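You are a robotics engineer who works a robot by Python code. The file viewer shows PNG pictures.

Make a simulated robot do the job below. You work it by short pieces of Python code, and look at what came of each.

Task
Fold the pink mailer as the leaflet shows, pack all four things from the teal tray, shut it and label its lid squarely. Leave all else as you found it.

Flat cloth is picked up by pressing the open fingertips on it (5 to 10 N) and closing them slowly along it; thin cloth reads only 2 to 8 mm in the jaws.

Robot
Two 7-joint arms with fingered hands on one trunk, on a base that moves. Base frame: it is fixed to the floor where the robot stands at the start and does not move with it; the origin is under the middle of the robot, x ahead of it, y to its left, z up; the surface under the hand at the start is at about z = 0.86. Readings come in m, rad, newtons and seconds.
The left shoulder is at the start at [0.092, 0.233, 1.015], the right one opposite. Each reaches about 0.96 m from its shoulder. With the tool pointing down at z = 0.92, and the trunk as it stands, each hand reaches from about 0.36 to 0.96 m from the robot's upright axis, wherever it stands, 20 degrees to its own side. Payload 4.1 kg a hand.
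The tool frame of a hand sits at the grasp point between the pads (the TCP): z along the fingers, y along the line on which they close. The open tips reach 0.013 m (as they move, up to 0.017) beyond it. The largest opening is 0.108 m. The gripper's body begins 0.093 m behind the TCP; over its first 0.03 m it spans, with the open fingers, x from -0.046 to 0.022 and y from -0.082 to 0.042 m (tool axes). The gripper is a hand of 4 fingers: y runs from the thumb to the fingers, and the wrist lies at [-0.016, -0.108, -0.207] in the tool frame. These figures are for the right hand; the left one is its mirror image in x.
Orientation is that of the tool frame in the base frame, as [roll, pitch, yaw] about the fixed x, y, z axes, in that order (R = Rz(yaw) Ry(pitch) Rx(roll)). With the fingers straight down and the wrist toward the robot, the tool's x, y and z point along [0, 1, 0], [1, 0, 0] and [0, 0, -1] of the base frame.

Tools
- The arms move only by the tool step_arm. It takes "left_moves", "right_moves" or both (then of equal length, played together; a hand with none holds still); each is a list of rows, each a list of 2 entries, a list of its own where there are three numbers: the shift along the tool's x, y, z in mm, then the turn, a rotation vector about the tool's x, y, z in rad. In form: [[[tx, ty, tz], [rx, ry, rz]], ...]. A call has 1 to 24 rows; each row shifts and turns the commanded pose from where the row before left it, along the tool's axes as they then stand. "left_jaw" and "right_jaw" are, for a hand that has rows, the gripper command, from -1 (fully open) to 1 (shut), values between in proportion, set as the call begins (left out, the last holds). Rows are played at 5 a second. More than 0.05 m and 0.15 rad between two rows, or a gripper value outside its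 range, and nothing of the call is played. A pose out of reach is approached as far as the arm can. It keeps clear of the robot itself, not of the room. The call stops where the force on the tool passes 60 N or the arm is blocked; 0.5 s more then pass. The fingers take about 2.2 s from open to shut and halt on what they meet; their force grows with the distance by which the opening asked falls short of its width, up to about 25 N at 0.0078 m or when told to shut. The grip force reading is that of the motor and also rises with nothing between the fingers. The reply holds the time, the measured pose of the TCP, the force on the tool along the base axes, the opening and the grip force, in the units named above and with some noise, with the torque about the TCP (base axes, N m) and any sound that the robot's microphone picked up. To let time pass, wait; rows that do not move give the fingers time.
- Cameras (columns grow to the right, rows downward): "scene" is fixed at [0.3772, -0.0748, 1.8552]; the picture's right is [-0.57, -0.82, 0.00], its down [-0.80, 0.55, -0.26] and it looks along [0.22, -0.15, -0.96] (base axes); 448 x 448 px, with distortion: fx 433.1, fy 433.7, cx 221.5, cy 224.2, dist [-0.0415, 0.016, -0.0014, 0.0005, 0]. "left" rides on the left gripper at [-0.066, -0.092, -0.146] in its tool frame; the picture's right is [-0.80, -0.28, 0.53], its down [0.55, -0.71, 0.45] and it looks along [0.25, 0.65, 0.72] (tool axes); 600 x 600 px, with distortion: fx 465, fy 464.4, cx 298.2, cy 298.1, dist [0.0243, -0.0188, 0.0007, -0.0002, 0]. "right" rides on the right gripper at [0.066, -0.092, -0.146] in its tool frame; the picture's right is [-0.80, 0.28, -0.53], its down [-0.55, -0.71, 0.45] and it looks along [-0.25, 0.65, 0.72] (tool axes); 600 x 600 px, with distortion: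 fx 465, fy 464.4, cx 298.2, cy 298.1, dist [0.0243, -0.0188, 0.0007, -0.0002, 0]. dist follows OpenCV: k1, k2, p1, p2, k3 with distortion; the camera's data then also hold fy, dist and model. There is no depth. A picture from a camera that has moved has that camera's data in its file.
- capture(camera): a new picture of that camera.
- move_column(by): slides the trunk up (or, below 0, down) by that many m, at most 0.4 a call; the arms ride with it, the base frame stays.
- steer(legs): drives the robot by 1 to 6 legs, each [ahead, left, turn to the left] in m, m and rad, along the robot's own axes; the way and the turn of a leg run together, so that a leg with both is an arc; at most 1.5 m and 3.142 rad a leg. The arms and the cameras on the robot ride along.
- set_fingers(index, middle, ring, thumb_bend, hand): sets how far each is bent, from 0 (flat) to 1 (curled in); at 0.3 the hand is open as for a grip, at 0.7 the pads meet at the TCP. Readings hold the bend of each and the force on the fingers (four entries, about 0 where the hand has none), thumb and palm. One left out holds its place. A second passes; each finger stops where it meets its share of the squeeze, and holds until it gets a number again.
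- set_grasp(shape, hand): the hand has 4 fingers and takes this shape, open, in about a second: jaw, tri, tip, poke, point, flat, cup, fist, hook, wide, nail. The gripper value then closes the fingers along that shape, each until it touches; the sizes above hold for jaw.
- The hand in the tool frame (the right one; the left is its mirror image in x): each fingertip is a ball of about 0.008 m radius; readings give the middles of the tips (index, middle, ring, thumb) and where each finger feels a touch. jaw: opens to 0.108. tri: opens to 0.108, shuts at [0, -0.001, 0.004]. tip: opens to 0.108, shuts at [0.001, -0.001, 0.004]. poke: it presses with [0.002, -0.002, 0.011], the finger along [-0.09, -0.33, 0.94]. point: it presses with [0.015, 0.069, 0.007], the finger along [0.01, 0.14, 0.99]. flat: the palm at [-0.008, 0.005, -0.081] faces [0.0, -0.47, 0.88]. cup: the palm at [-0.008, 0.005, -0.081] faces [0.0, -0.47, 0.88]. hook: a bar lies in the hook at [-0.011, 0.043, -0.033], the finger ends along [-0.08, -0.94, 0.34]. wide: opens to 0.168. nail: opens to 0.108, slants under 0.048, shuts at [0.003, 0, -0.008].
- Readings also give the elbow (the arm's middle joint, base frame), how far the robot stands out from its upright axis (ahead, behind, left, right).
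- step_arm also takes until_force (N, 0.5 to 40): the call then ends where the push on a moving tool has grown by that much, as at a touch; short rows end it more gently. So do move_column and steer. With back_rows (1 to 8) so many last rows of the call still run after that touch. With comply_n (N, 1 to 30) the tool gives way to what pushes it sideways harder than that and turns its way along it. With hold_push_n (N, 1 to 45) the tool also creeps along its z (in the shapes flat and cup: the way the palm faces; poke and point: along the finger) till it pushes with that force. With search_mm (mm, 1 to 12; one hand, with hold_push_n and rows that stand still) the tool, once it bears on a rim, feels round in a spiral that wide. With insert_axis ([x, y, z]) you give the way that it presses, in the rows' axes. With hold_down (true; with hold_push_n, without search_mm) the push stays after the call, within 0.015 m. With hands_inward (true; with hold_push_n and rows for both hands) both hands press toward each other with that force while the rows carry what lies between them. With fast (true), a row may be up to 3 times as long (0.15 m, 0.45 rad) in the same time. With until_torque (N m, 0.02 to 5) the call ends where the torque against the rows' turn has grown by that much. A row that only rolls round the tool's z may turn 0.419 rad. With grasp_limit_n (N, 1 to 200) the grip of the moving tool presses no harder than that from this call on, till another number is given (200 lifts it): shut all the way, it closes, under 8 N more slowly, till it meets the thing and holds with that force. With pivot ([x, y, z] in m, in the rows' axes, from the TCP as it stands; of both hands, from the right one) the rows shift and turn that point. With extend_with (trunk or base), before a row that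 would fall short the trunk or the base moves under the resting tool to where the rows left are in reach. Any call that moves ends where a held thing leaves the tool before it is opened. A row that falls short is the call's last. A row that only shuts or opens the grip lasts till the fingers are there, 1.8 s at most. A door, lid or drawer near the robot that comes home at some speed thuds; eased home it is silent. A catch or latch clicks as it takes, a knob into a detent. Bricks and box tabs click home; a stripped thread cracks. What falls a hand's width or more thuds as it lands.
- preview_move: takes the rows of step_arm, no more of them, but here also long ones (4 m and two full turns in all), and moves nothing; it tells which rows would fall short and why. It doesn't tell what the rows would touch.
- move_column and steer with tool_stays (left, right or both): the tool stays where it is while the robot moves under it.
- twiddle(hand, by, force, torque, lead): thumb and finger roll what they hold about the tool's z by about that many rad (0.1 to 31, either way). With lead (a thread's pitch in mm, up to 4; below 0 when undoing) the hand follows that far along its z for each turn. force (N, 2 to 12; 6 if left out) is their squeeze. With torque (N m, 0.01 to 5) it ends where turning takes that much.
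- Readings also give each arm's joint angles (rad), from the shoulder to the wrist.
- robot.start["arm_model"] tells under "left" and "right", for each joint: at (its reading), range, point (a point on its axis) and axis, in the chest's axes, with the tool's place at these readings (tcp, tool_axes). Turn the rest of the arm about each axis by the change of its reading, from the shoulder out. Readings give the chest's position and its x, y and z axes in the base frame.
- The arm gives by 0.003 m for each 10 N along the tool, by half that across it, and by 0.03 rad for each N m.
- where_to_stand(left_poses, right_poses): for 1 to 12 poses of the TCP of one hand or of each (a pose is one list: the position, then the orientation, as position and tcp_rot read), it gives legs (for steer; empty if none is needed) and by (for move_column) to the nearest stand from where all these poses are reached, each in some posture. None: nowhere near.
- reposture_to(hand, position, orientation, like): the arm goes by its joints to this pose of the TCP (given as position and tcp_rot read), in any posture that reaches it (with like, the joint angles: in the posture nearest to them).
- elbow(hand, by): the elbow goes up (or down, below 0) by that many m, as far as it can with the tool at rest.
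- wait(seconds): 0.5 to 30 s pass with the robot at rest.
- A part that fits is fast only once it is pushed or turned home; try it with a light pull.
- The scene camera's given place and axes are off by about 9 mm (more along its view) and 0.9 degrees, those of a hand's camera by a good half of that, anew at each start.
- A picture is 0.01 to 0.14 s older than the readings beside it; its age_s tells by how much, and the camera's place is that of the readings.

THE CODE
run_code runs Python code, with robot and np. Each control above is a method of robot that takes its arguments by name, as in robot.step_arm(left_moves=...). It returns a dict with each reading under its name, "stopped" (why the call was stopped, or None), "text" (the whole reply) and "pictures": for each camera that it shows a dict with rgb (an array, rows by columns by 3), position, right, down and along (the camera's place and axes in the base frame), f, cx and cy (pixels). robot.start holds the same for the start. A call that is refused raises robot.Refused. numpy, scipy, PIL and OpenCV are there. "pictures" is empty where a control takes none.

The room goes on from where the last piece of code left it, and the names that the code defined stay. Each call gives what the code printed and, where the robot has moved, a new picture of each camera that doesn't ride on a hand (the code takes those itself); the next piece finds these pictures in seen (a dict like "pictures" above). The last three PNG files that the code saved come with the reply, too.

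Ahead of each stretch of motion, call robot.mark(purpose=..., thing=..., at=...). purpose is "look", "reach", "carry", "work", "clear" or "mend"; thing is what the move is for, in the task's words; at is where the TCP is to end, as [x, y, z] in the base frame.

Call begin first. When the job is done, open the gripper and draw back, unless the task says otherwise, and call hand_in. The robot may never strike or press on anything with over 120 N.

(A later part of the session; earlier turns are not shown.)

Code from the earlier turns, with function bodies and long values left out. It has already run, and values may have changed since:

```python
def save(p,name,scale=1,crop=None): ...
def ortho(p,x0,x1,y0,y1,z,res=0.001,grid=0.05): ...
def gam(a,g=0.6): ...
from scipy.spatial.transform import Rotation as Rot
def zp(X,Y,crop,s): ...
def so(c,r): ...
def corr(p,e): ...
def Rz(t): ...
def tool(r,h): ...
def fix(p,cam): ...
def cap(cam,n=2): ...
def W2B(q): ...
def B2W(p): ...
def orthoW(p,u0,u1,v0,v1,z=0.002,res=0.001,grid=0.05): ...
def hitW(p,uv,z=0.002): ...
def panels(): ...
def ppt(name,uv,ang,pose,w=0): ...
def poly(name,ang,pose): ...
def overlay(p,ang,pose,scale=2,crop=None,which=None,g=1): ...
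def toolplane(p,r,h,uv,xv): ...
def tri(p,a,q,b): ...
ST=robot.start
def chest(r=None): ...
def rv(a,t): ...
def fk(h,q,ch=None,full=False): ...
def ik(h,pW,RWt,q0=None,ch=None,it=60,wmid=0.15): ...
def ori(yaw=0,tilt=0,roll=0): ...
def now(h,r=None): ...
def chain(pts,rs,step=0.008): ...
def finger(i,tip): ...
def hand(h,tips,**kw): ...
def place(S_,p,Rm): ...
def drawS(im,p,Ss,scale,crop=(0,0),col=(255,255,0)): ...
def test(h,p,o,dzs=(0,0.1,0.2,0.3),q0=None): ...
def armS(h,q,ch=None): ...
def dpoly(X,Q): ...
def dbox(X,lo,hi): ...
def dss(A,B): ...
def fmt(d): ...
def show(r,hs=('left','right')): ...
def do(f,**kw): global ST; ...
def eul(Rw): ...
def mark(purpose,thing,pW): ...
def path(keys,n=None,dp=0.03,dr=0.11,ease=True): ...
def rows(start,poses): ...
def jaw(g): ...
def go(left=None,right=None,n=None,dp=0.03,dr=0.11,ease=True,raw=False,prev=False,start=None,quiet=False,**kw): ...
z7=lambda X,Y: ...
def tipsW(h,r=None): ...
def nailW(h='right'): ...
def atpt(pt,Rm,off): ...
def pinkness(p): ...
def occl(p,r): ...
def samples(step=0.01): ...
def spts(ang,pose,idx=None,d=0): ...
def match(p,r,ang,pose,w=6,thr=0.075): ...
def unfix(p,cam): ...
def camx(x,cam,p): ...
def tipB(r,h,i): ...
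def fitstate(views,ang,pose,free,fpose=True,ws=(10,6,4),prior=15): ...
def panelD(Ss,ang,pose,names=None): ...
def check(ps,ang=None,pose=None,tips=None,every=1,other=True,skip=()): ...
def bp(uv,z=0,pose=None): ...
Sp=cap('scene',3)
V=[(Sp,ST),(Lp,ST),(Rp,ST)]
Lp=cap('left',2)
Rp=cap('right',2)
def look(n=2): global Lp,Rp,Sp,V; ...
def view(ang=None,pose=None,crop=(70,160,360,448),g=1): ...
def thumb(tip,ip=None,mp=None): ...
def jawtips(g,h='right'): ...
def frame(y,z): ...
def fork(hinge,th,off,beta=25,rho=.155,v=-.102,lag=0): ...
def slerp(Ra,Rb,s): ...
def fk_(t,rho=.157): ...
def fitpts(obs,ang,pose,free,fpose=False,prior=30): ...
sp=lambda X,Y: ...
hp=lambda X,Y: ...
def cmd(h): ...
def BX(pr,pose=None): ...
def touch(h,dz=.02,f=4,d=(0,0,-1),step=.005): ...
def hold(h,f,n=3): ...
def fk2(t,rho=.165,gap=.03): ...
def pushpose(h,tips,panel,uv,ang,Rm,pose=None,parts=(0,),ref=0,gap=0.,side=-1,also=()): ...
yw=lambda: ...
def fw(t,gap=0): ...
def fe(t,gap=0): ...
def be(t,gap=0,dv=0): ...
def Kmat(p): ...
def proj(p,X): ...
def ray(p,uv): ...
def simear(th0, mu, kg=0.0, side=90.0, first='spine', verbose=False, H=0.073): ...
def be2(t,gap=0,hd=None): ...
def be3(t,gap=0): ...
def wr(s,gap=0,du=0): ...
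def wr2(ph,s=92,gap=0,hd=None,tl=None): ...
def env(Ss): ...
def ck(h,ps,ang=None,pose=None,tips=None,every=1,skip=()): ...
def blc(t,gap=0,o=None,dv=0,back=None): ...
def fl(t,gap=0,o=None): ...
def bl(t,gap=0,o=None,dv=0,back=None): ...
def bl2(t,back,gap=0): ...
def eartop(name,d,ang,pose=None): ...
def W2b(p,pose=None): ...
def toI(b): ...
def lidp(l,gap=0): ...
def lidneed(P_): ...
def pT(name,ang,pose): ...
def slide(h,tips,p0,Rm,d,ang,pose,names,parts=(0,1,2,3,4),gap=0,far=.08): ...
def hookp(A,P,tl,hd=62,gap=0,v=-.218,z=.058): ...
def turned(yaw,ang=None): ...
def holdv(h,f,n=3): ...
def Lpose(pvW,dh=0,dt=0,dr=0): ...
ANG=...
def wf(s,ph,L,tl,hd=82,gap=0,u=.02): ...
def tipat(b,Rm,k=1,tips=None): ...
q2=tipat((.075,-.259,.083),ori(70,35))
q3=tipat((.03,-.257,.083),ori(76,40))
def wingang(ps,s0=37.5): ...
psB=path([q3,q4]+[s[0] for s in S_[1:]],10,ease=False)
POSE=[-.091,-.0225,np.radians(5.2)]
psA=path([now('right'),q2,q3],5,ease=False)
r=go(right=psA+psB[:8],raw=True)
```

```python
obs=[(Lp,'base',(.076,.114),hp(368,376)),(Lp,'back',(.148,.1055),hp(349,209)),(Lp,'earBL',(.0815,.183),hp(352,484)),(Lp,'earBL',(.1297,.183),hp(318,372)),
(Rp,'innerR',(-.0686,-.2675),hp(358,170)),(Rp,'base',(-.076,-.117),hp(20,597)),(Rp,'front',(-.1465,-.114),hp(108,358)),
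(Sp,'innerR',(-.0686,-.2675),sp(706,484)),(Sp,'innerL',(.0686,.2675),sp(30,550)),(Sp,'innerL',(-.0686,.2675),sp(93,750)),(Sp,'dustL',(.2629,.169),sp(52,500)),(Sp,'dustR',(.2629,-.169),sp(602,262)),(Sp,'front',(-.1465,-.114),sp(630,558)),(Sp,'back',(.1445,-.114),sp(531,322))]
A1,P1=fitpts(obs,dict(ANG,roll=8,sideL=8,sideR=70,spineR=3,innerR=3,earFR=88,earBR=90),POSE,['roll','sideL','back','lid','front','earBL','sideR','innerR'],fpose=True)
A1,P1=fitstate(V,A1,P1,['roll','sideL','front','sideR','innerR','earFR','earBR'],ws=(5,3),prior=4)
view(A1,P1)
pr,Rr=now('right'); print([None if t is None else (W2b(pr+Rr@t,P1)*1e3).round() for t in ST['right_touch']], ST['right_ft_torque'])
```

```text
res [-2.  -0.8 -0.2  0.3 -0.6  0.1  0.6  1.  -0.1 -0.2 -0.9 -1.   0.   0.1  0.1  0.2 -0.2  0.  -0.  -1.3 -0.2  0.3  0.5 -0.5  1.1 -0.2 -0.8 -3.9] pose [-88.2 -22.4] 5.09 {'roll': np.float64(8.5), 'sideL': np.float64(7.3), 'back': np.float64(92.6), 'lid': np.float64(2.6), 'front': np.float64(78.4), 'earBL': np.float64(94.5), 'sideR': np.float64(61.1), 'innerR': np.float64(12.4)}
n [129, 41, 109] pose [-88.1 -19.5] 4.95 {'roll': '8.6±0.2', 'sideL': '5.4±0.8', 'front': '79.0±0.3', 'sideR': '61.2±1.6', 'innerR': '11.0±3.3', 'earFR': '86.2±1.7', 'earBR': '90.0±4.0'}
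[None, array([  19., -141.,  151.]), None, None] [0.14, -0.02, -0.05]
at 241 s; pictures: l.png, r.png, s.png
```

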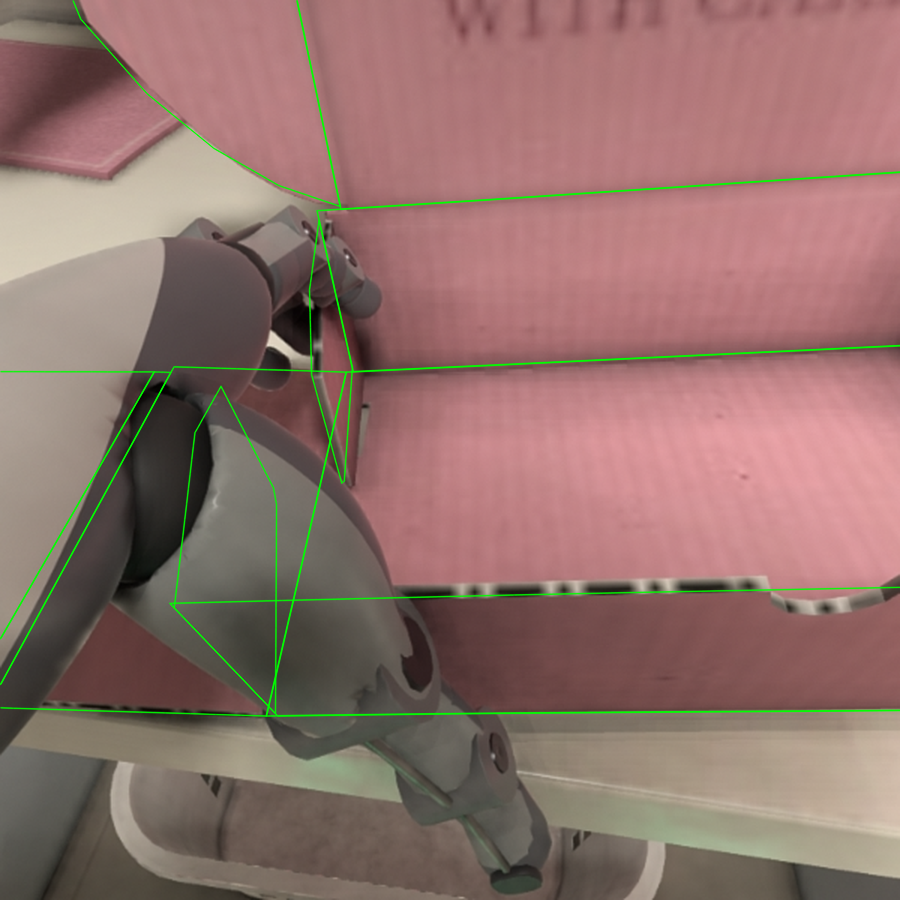

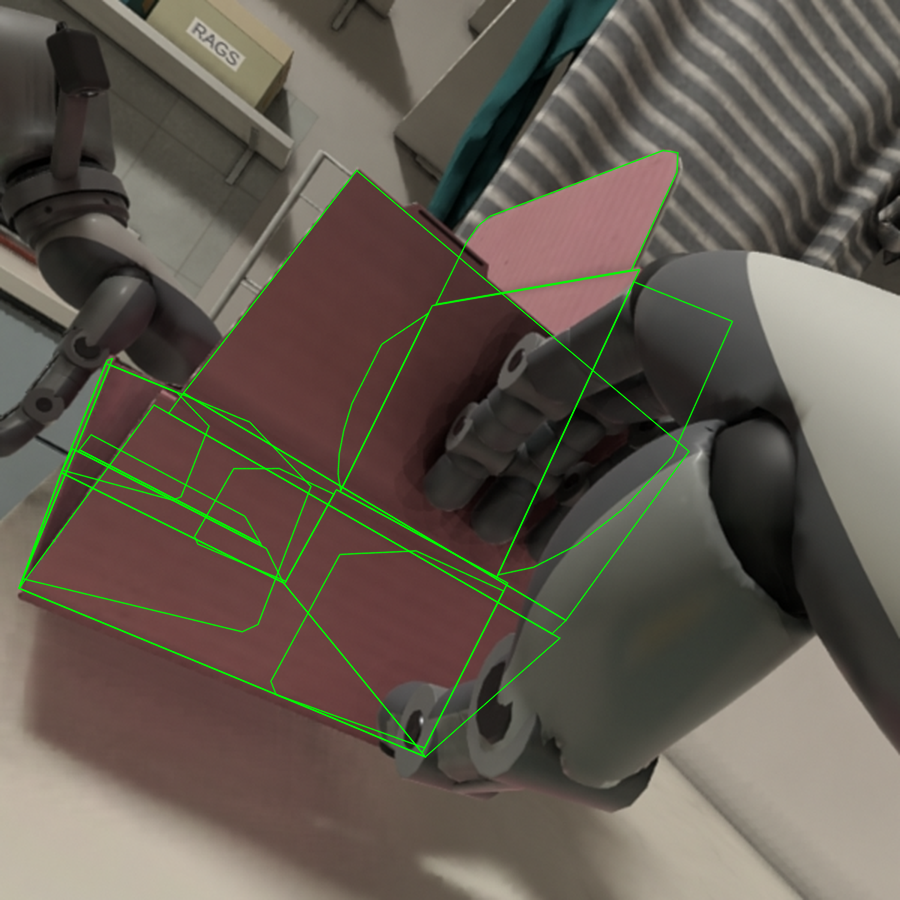

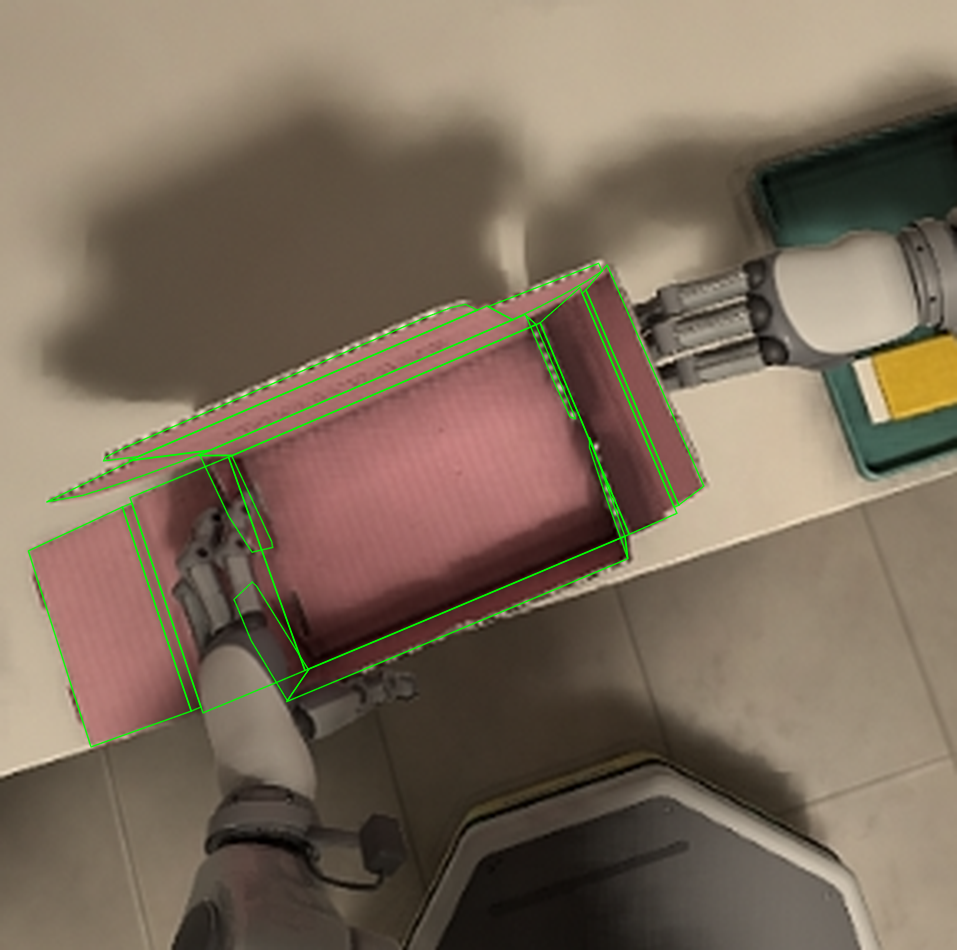

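```python
def lerp(a,b,t): return (a[0]+(b[0]-a[0])*t, Rot.from_rotvec(Rot.from_matrix(b[1]@a[1].T).as_rotvec()*t).as_matrix()@a[1])
tgt=lerp(psB[4],psB[5],.3); tgt=(tgt[0]+[0,0,.003],tgt[1])
mark('mend','pink mailer (free the inner wall from the dust flap)',tgt[0])
r=go(right=path([now('right'),tgt],4),raw=True); show(r,('left',))
look(2)
A1,P1=fitstate(V,dict(ANG,sideR=61,spineR=3,innerR=3,earFR=86,earBR=90,lid=1),P1,['back','lid','front','sideR','innerR','earFR','earBR','earBL'],ws=(6,4,3),prior=3)
view(A1,P1)
```

```text
t 243.1 stopped: None
right W [ -65.4 -229.9   98.4] y [0.078 0.64  0.764] z [ 0.095  0.758 -0.645] F [-1.2  0.2  0.1] gap 0.0507 ff [0.1, 0.2, 0.0, 0.0, 0.0, 0.1] q [ 1.14  1.15 -1.9   1.61  0.6   0.98  0.52]
  > right joints allow a turn about the tool's z of: [0.873, -6.283]
t 243.1 stopped: None
left W [-143.1   47.2   31.3] y [0.919 0.389 0.07 ] z [ 0.296 -0.558 -0.776] F [-1.1 -1.2  7. ] gap 0.1434 ff [6.2, 3.9, 0.0, 0.0, 0.4, 0.0] q [ 0.03  0.45 -0.72  2.27 -0.19 -1.18  1.54]
  > right joints allow a turn about the tool's z of: [0.873, -6.283]
n [132, 11, 72] pose [-89.  -19.8] 5.01 {'back': '94.0±0.8', 'lid': '-0.0±1.1', 'front': '79.5±0.4', 'sideR': '63.5±2.1', 'innerR': '4.2±3.7', 'earFR': '83.9±2.9', 'earBR': '91.0±2.0', 'earBL': '85.7±1.2'}
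at 243 s; pictures: scene, l.png, r.png, s.png
```

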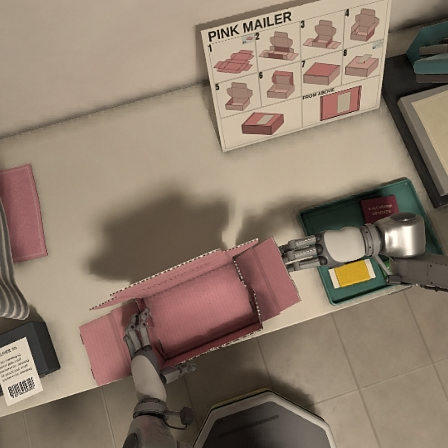

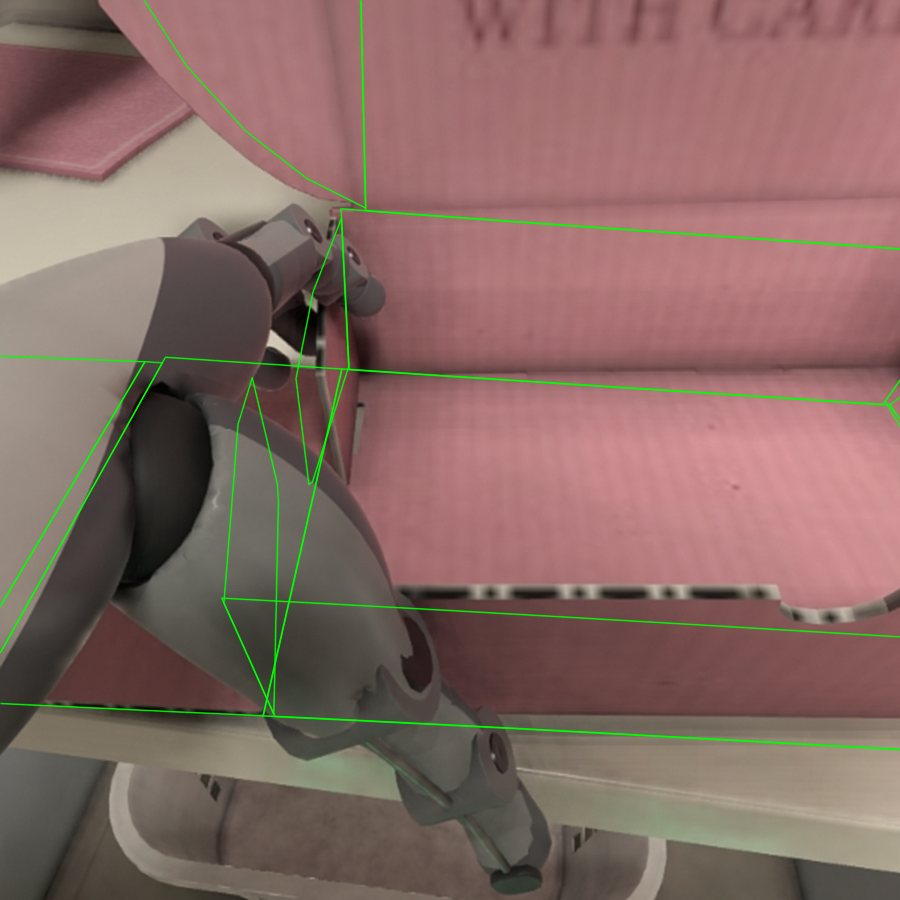

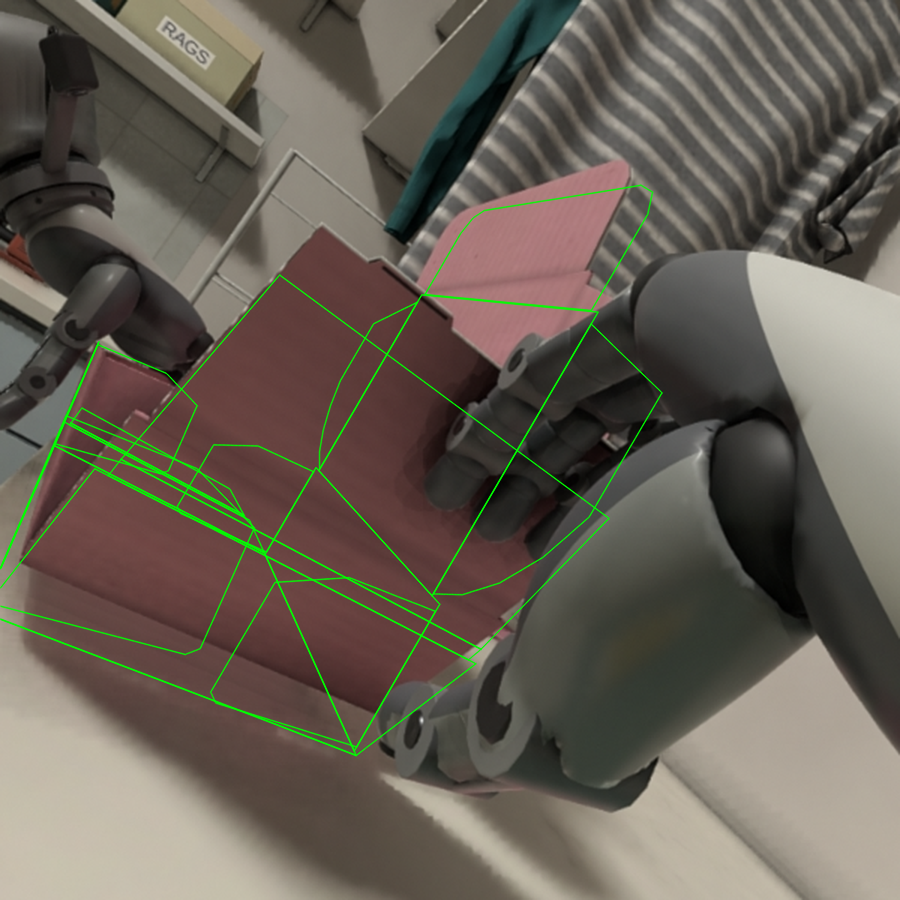

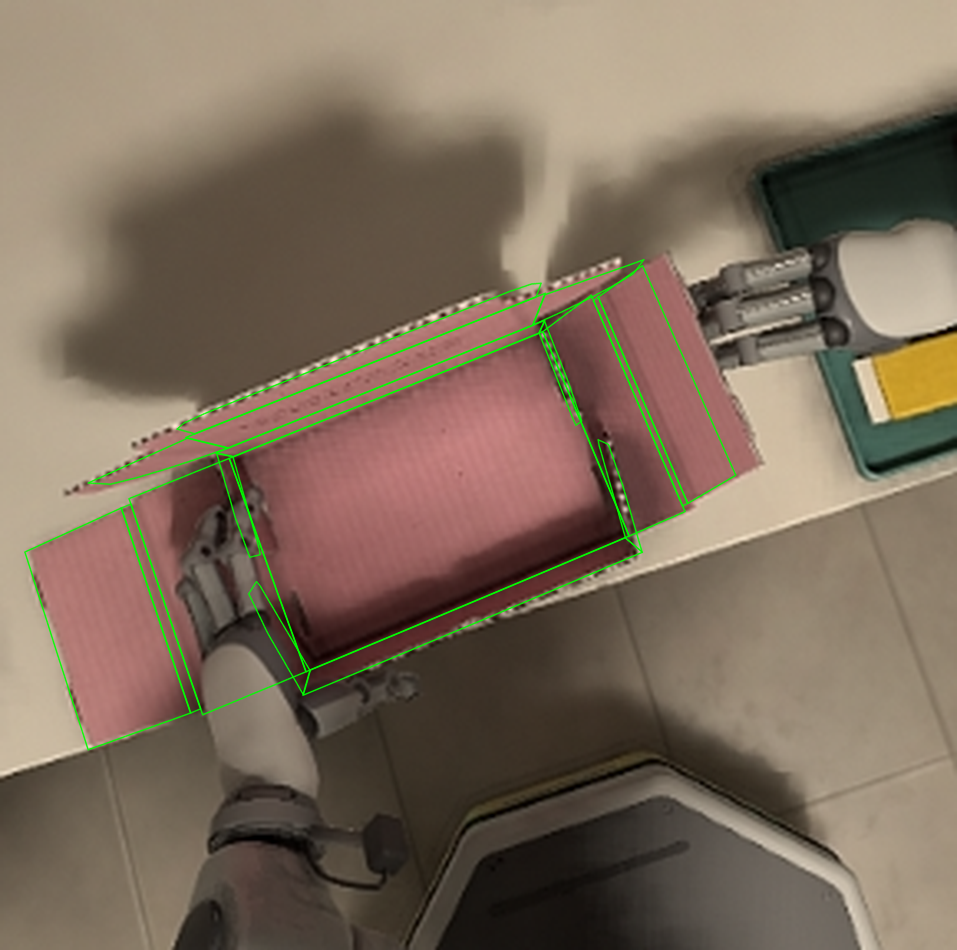

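```python
pl,Rl_=now('left'); Rb=Rz(POSE[2]); d=Rb@[.004,-.002,.009]
mark('mend','pink mailer (let the lid lean back)',pl+d)
r=go(left=[(pl+d*k/3,Rl_) for k in (1,2,3)],raw=True); show(r,('right',))
look(2)
A1,P1=fitstate(V,dict(A1,back=88,lid=1,roll=2,sideL=2,sideR=58),P1,['roll','sideL','back','lid','front','sideR','innerR','earFR','earBR','earBL'],ws=(8,5,3),prior=4)
view(A1,P1)
```

```text
t 244.2 stopped: None
left W [-138.    45.3   35.4] y [0.921 0.386 0.051] z [ 0.28  -0.567 -0.775] F [1.  1.1 0. ] gap 0.1419 ff [4.0, 4.2, 0.0, 0.1, 0.8, 0.0] q [ 0.05  0.45 -0.72  2.28 -0.15 -1.2   1.54]
  > left joints allow a turn about the tool's z of: [5.934, -0.873]
t 244.2 stopped: None
right W [ -64.8 -229.1   99.2] y [0.078 0.64  0.764] z [ 0.097  0.758 -0.645] F [-0.5 -0.6  0.6] gap 0.0507 ff [0.1, 0.2, 0.1, 0.0, 0.1, 0.0] q [ 1.14  1.15 -1.9   1.61  0.6   0.98  0.52]
  > left joints allow a turn about the tool's z of: [5.934, -0.873]
n [139, 37, 95] pose [-85.2 -21.1] 4.38 {'roll': '3.0±0.3', 'sideL': '0.7±1.0', 'back': '96.2±0.8', 'lid': '-7.8±1.1', 'front': '78.8±0.3', 'sideR': '55.8±1.9', 'innerR': '3.5±3.8', 'earFR': '81.3±7.0', 'earBR': '89.5±2.2', 'earBL': '85.5±1.1'}
at 244 s; pictures: scene, l.png, r.png, s.png
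```

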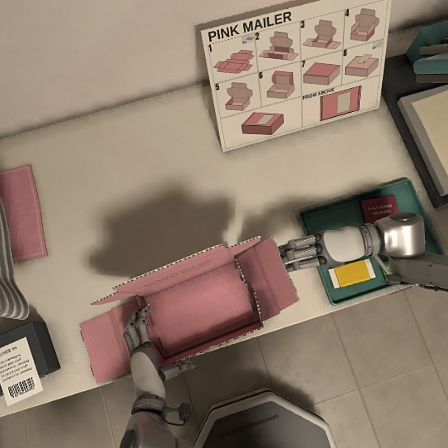

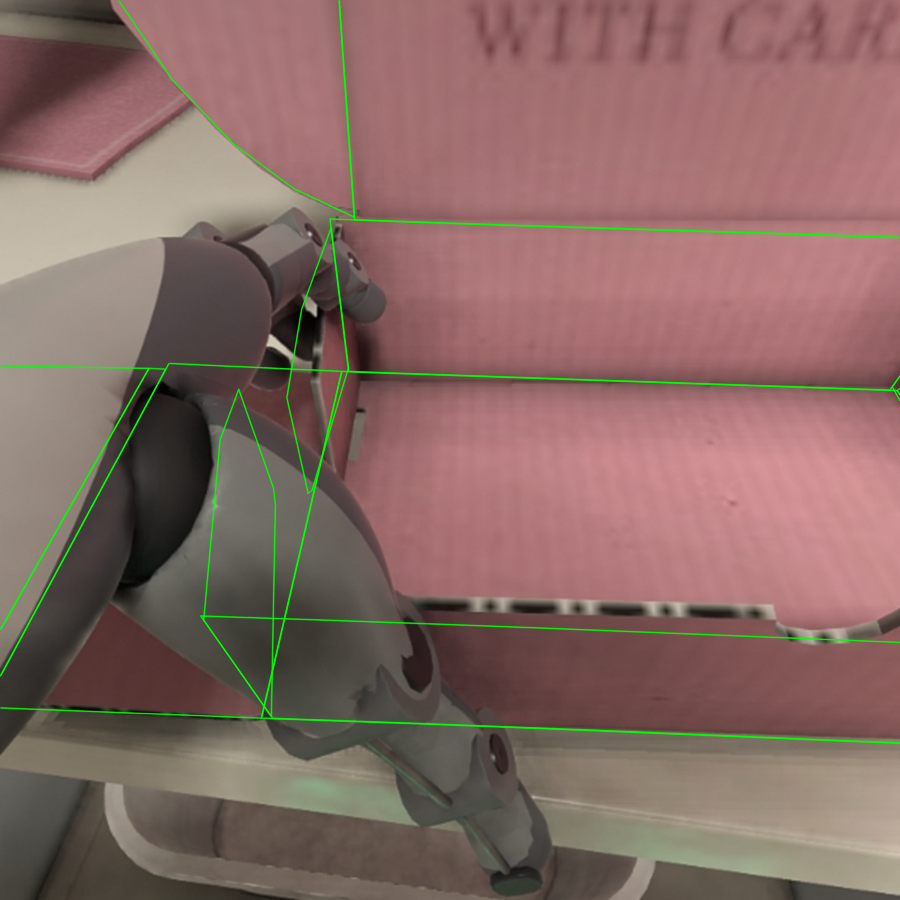

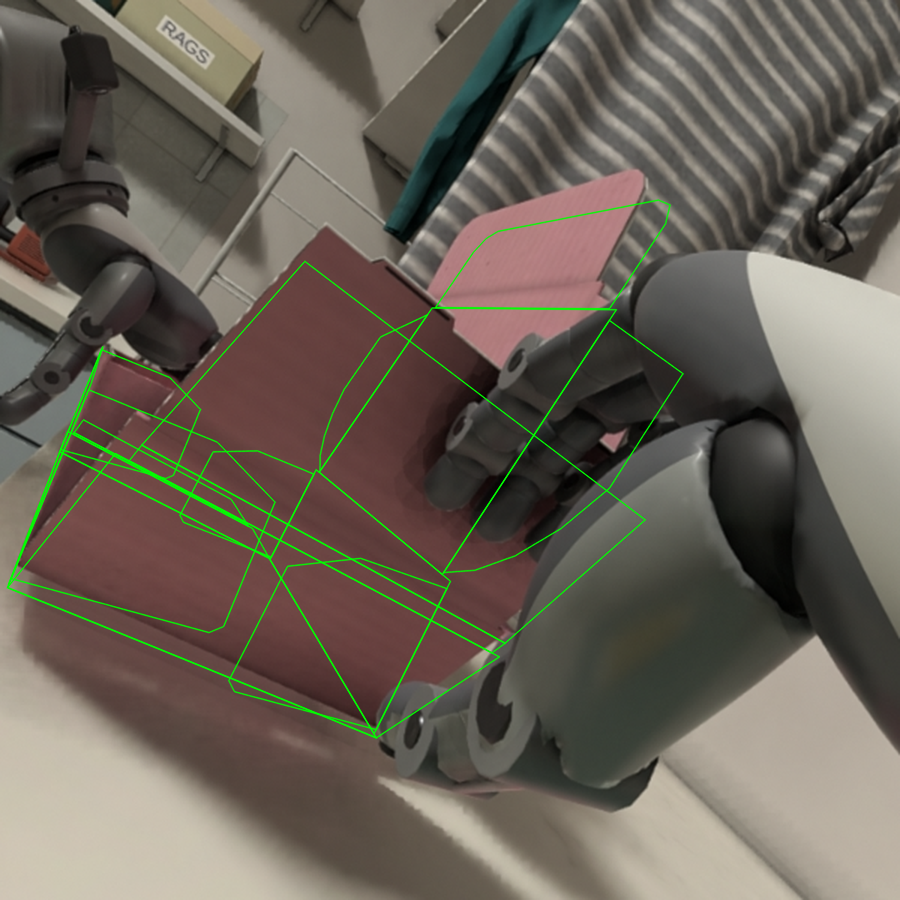

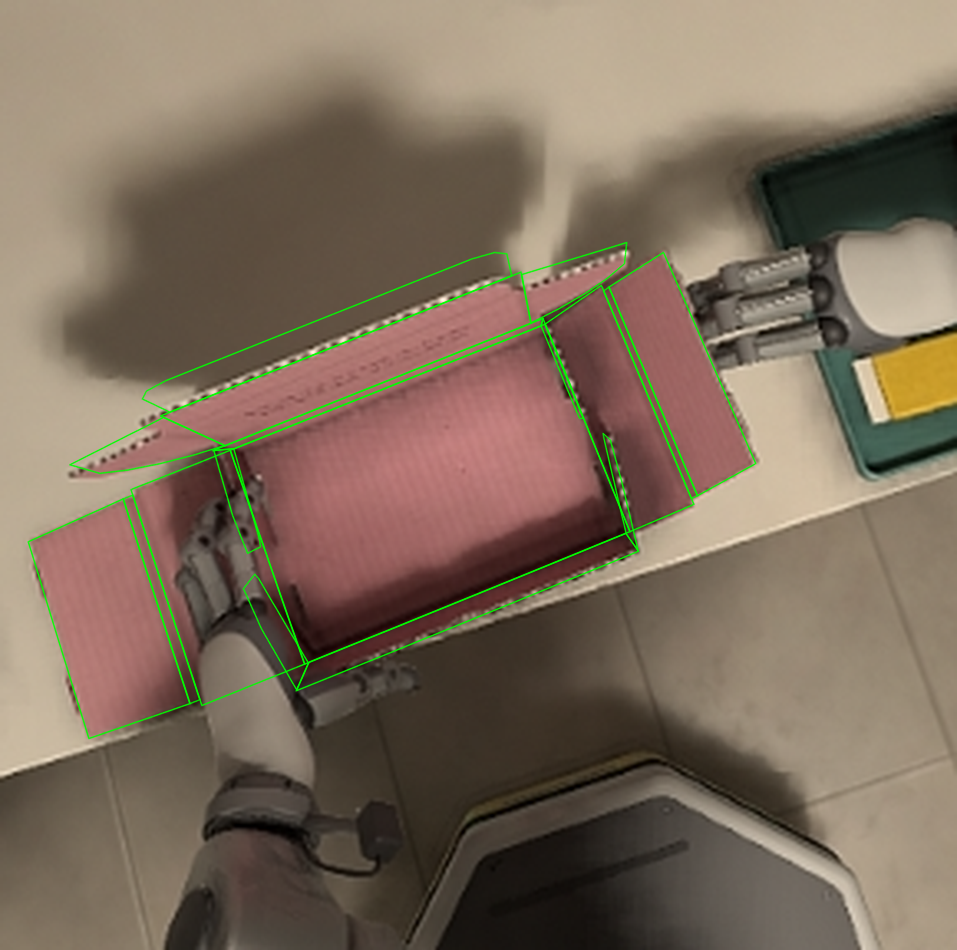

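```python
save(gam(Lp['rgb'],1),'l.png',1.5); save(gam(Rp['rgb'],.8),'r.png',1.5); save(Sp,'s.png',3.3,(70,160,360,448))
```

```text
at 244 s; pictures: l.png, r.png, s.png
```

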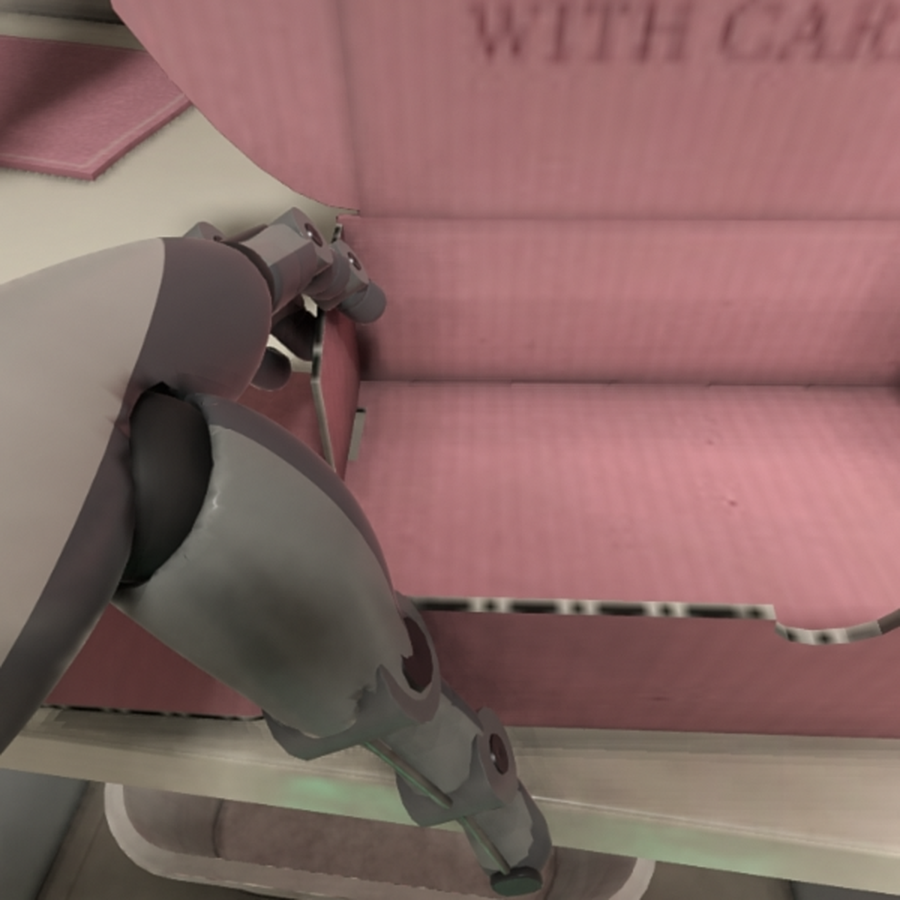

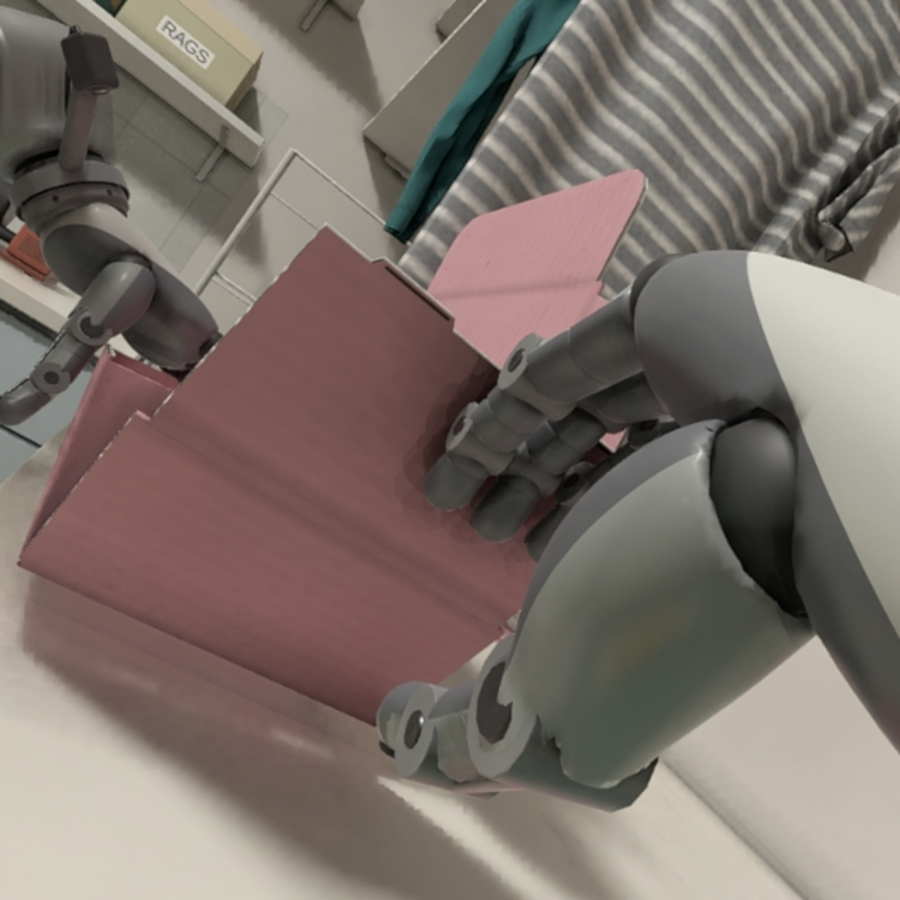

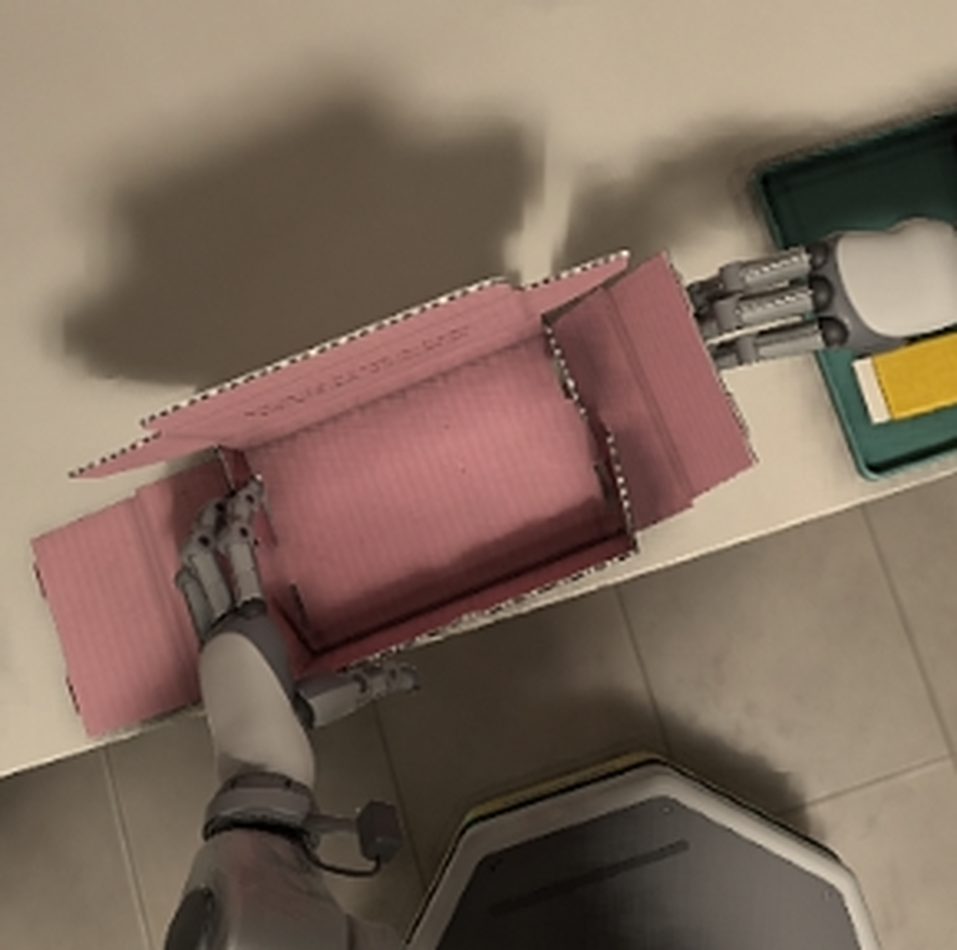

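```python
obs=[(Lp,'base',(.076,.114),hp(362,380)),(Lp,'back',(.148,.1055),hp(358,215)),(Lp,'earBL',(.1297,.183),hp(315,378)),(Lp,'front',(-.1465,.013),hp(773,611)),
(Rp,'innerR',(-.0686,-.2675),hp(327,226)),(Rp,'base',(-.076,-.117),hp(19,564)),(Rp,'front',(-.1465,-.114),hp(106,350)),(Rp,'sideR',(-.076,-.19),hp(135,413)),(Rp,'sideR',(.076,-.19),hp(505,632)),(Rp,'lid',(.292,-.1055),hp(603,282)),(Rp,'tuck',(.354,-.094),hp(642,172)),
(Sp,'innerR',(-.0686,-.2675),sp(756,462)),(Sp,'innerR',(.0686,-.2675),sp(666,251)),(Sp,'innerL',(.0686,.2675),sp(33,540)),(Sp,'innerL',(-.0686,.2675),sp(90,738)),(Sp,'dustL',(.2629,.169),sp(70,476)),(Sp,'dustR',(.2629,-.169),sp(627,253)),(Sp,'front',(-.1465,-.114),sp(636,549)),(Sp,'back',(.1445,-.114),sp(543,316)),(Sp,'back',(.1445,.114),sp(218,447)),(Sp,'sideR',(-.076,-.19),sp(693,505))]
A1,P1=fitpts(obs,dict(A1,back=92,lid=1,roll=4,sideL=4,pitch=.1),P1,['roll','pitch','sideL','back','lid','front','earBL','sideR','innerR'],fpose=True)
view(A1,P1)
Tb=np.linalg.inv(pT('base',A1,P1))
for nm,uv in (('dustR',(.2114,-.169)),('dustR',(.158,-.125)),('innerR',(.0686,-.2675)),('innerR',(.072,-.197))): print(nm,((Tb@np.r_[ppt(nm,uv,A1,P1),1])[:3]*1e3).round(1))
```

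```text
res [-1.4 -1.4  0.1 -0.1 -0.   1.3 -1.6  0.3  0.3 -0.7 -0.8 -0.8  0.6  1.8  0.1 -0.2  0.5  0.2  0.2  0.4  1.5  0.3  0.7  0.1 -0.4 -0.9 -0.3  0.2  0.3
  0.   0.2  0.5  0.9  0.4  1.4  0.5  0.1 -1.1 -1.8 -0.8  0.1  0.6] pose [-87.1 -24.2] 4.09 {'roll': np.float64(4.6), 'pitch': np.float64(1.2), 'sideL': np.float64(2.4), 'back': np.float64(93.8), 'lid': np.float64(0.8), 'front': np.float64(79.8), 'earBL': np.float64(91.6), 'sideR': np.float64(58.1), 'innerR': np.float64(-2.3)}
dustR [  66. -169.  135.]
dustR [  70.4 -125.    81.8]
innerR [  68.6 -195.5  128.4]
innerR [  72.  -159.    68.1]
at 244 s; pictures: l.png, r.png, s.png
```

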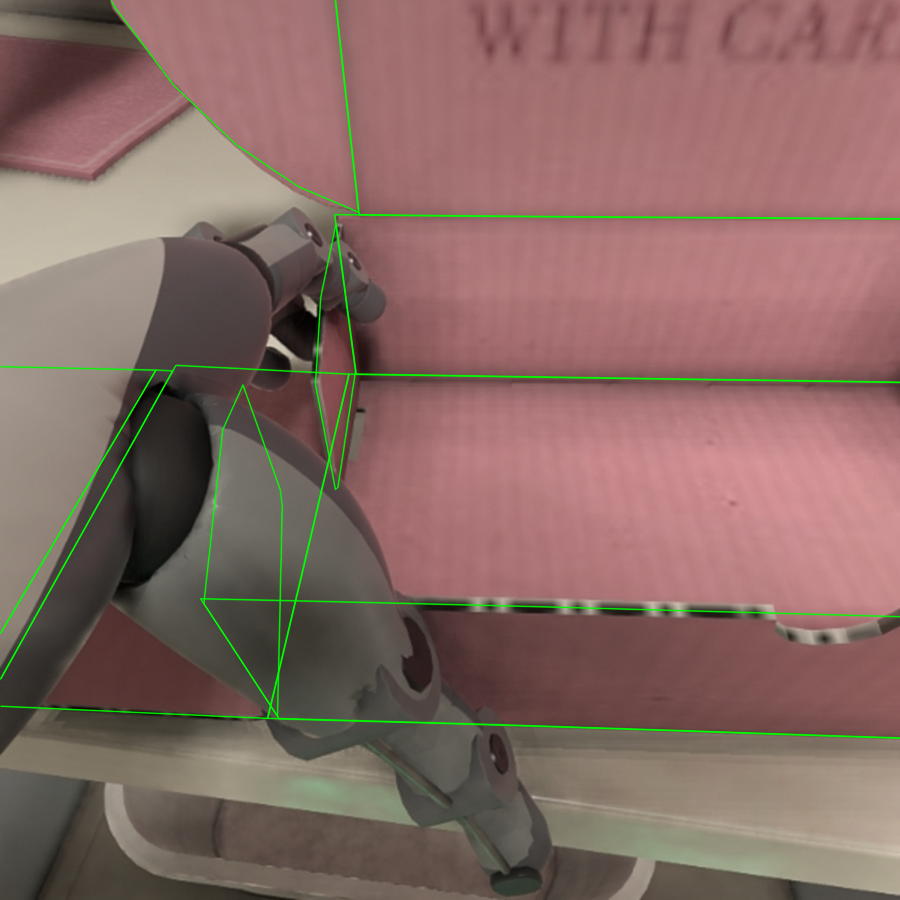

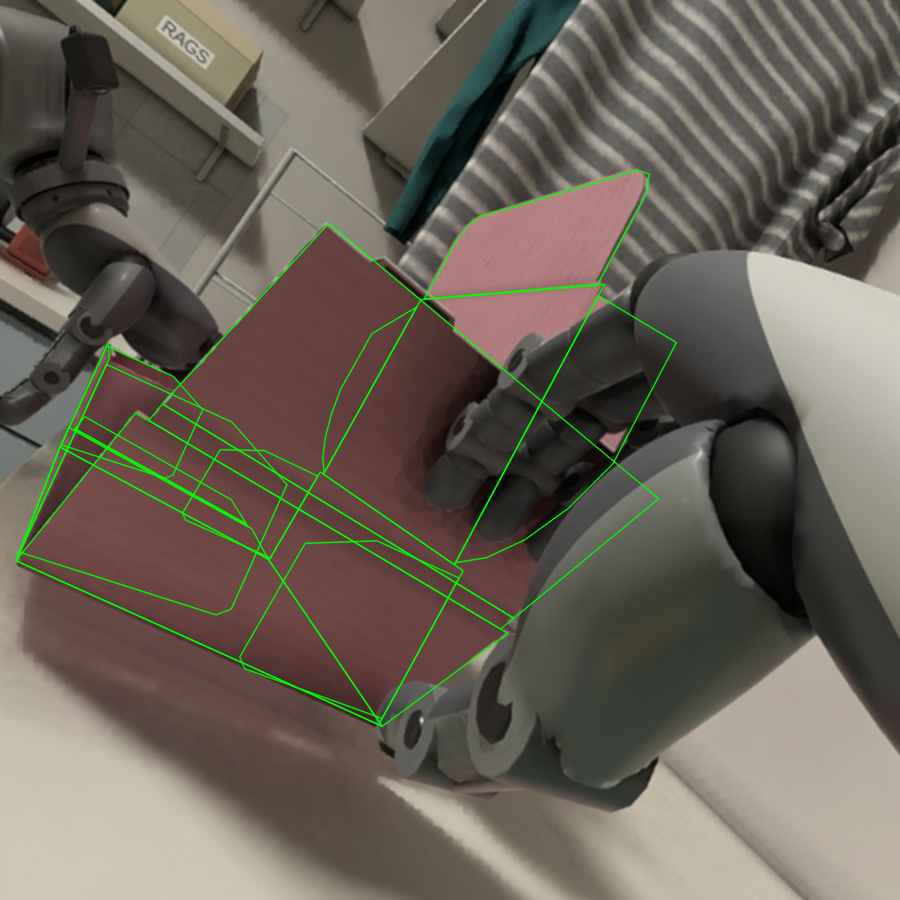

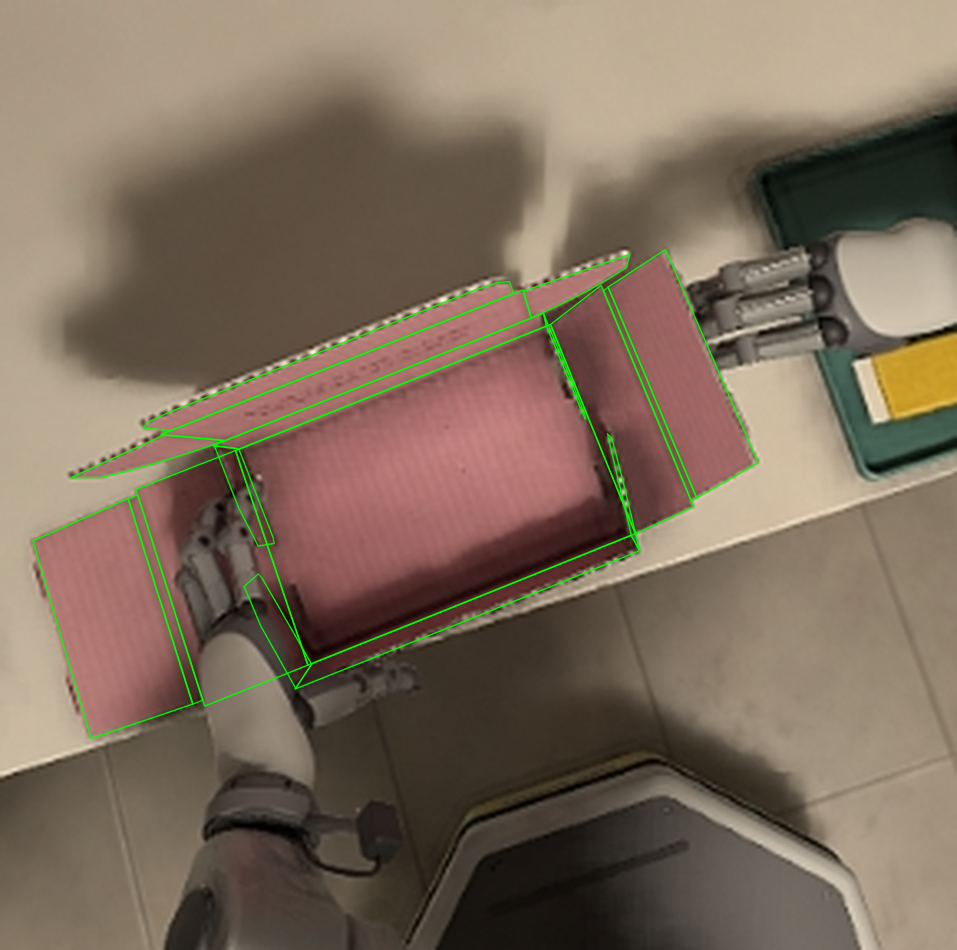

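```python
pl,Rl=now('left'); tc=[pl+Rl@t for t in ST['left_touch'][:2] if t is not None]; pv=(tc[0]+tc[1])/2; offL=Rl.T@(pv-pl); print(W2b(pv,P1)*1e3)
ur=Rz(P1[2])[:,0]
def Lr(dr,d): return atpt(pv+np.array(d),rv(ur,np.radians(dr))@Rl,offL)
Aflat=dict(A1,roll=0,pitch=0,sideL=0,back=88,front=77,sideR=60,spineR=2,innerR=2)
for dr in (0,12,24,34): 
    k=Lr(dr,[0,0,0]); print(dr,(W2b(k[0]+k[1]@np.array(ST['left_fingertips'][3]),P1)*1e3).round())
ks=[Lr(10,[0,0,.002]),Lr(17,[0,.002,.028]),Lr(26,[.004,-.004,.075])]
psL=path([(pl,Rl)]+ks,8); ck('left',psL,Aflat,P1)
TJL=jawtips(.07,'left'); yb=np.degrees(P1[2])
for hd in (-20,-35):
    Rm=ori(hd+yb,0,0); c=bp((-.002,.045),0,P1)
    ps=path([ks[-1],(c+[0,0,.105],Rm),(c+[0,0,.06],Rm),(c+[0,0,.014],Rm)],10); print(hd); ck('left',ps,Aflat,P1,tips=TJL,every=2)
```

```text
[ 37.4785 117.1778  59.1189]
0 [-105.   58.   27.]
12 [-105.   66.   15.]
24 [-105.   76.    5.]
34 [-105.   86.   -1.]
0 [-138   46   33] e0 m0.25 table 20 [idx:earBL -4] [mid:earBL 3] [mid:earFL 10] [thb:front -3] [thb:earFL 7] LR 265
1 [-138   47   31] e0 m0.26 table 18 [idx:earBL -4] [mid:earBL 3] [mid:earFL 10] [thb:front -3] [thb:earFL 7] LR 268
2 [-138   49   30] e0 m0.26 table 17 [idx:earBL -3] [mid:earBL 4] [mid:earFL 12] [thb:front -3] [thb:earFL 9] LR 269
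3 [-139   53   36] e0 m0.25 table 21 [idx:earBL -1] [mid:earBL 6] [thb:front -2] [thb:earFL 12] LR 264
4 [-139   56   52] e0 m0.22 table 34 [idx:earBL 11] [mid:earBL 10] [thb:front 1] LR 260
5 [-138   56   67] e0 m0.20  [thb:front 2] LR 255
6 [-136   56   81] e0 m0.19  [thb:front 2] LR 251
7 [-135   56   93] e0 m0.19  [thb:front 4] LR 249
-20
0 [-128   50   97] e0 m0.18  LR 240
2 [-110   35  102] e0 m0.22  LR 213
4 [-95  23 105] e0 m0.28  LR 190
6 [-92  21  91] e0 m0.31  LR 185
8 [-92  21  32] e0 m0.39 table 20 [rng:back 11] [rng:lid 11] LR 187
9 [-92  21  14] e0 m0.43 table 2 [idx:base -0] [mid:base -0] [mid:back 12] [rng:base 4] [rng:back 10] [thb:base 1] LR 188
-35
0 [-128   50   96] e0 m0.17  LR 239
2 [-111   36  102] e0 m0.20  LR 208
4 [-97  24 105] e0 m0.26  LR 182
6 [-92  21 104] e0 m0.29  [rng:lid 12] LR 174
8 [-92  21  36] e0 m0.38 table 24 [rng:lid 10] [rng:back 11] LR 177
9 [-92  21  14] e0 m0.42 table 2 [idx:base 0] [mid:base 0] [rng:base 4] [rng:back 10] [thb:base 1] LR 182
at 244 s; pictures: none, as the robot has not moved
```

```python
ks=[Lr(11,[0,0,.002]),Lr(18,[-.002,.002,.028]),Lr(27,[.002,-.006,.082])]
psL=path([(pl,Rl)]+ks,9)
mark('mend','pink mailer (change hold from the ear to the floor)',ks[-1][0])
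r=go(left=psL,raw=True); show(r,('right',))
look(2); view(Aflat,P1)
```

```text
t 246.5 stopped: None
left W [-139.    54.    99.5] y [0.925 0.331 0.184] z [ 0.246 -0.156 -0.957] F [-0.9 -0.9 -0.7] gap 0.1415 ff [2.4, 2.9, 0.0, 0.0, 0.8, 0.0] q [ 0.36  0.38 -0.86  2.36 -0.25 -1.85  1.31]
  > left joints allow a turn about the tool's z of: [6.109, -0.524]
t 246.5 stopped: None
right W [ -64.9 -229.4   99.1] y [0.077 0.64  0.765] z [ 0.095  0.759 -0.644] F [-0.5 -0.7 -0.3] gap 0.0501 ff [0.0, 0.2, 0.0, 0.0, 0.0, 0.0] q [ 1.14  1.15 -1.9   1.62  0.6   0.98  0.52]
  > left joints allow a turn about the tool's z of: [6.109, -0.524]
at 246 s; pictures: scene, l.png, r.png, s.png
```

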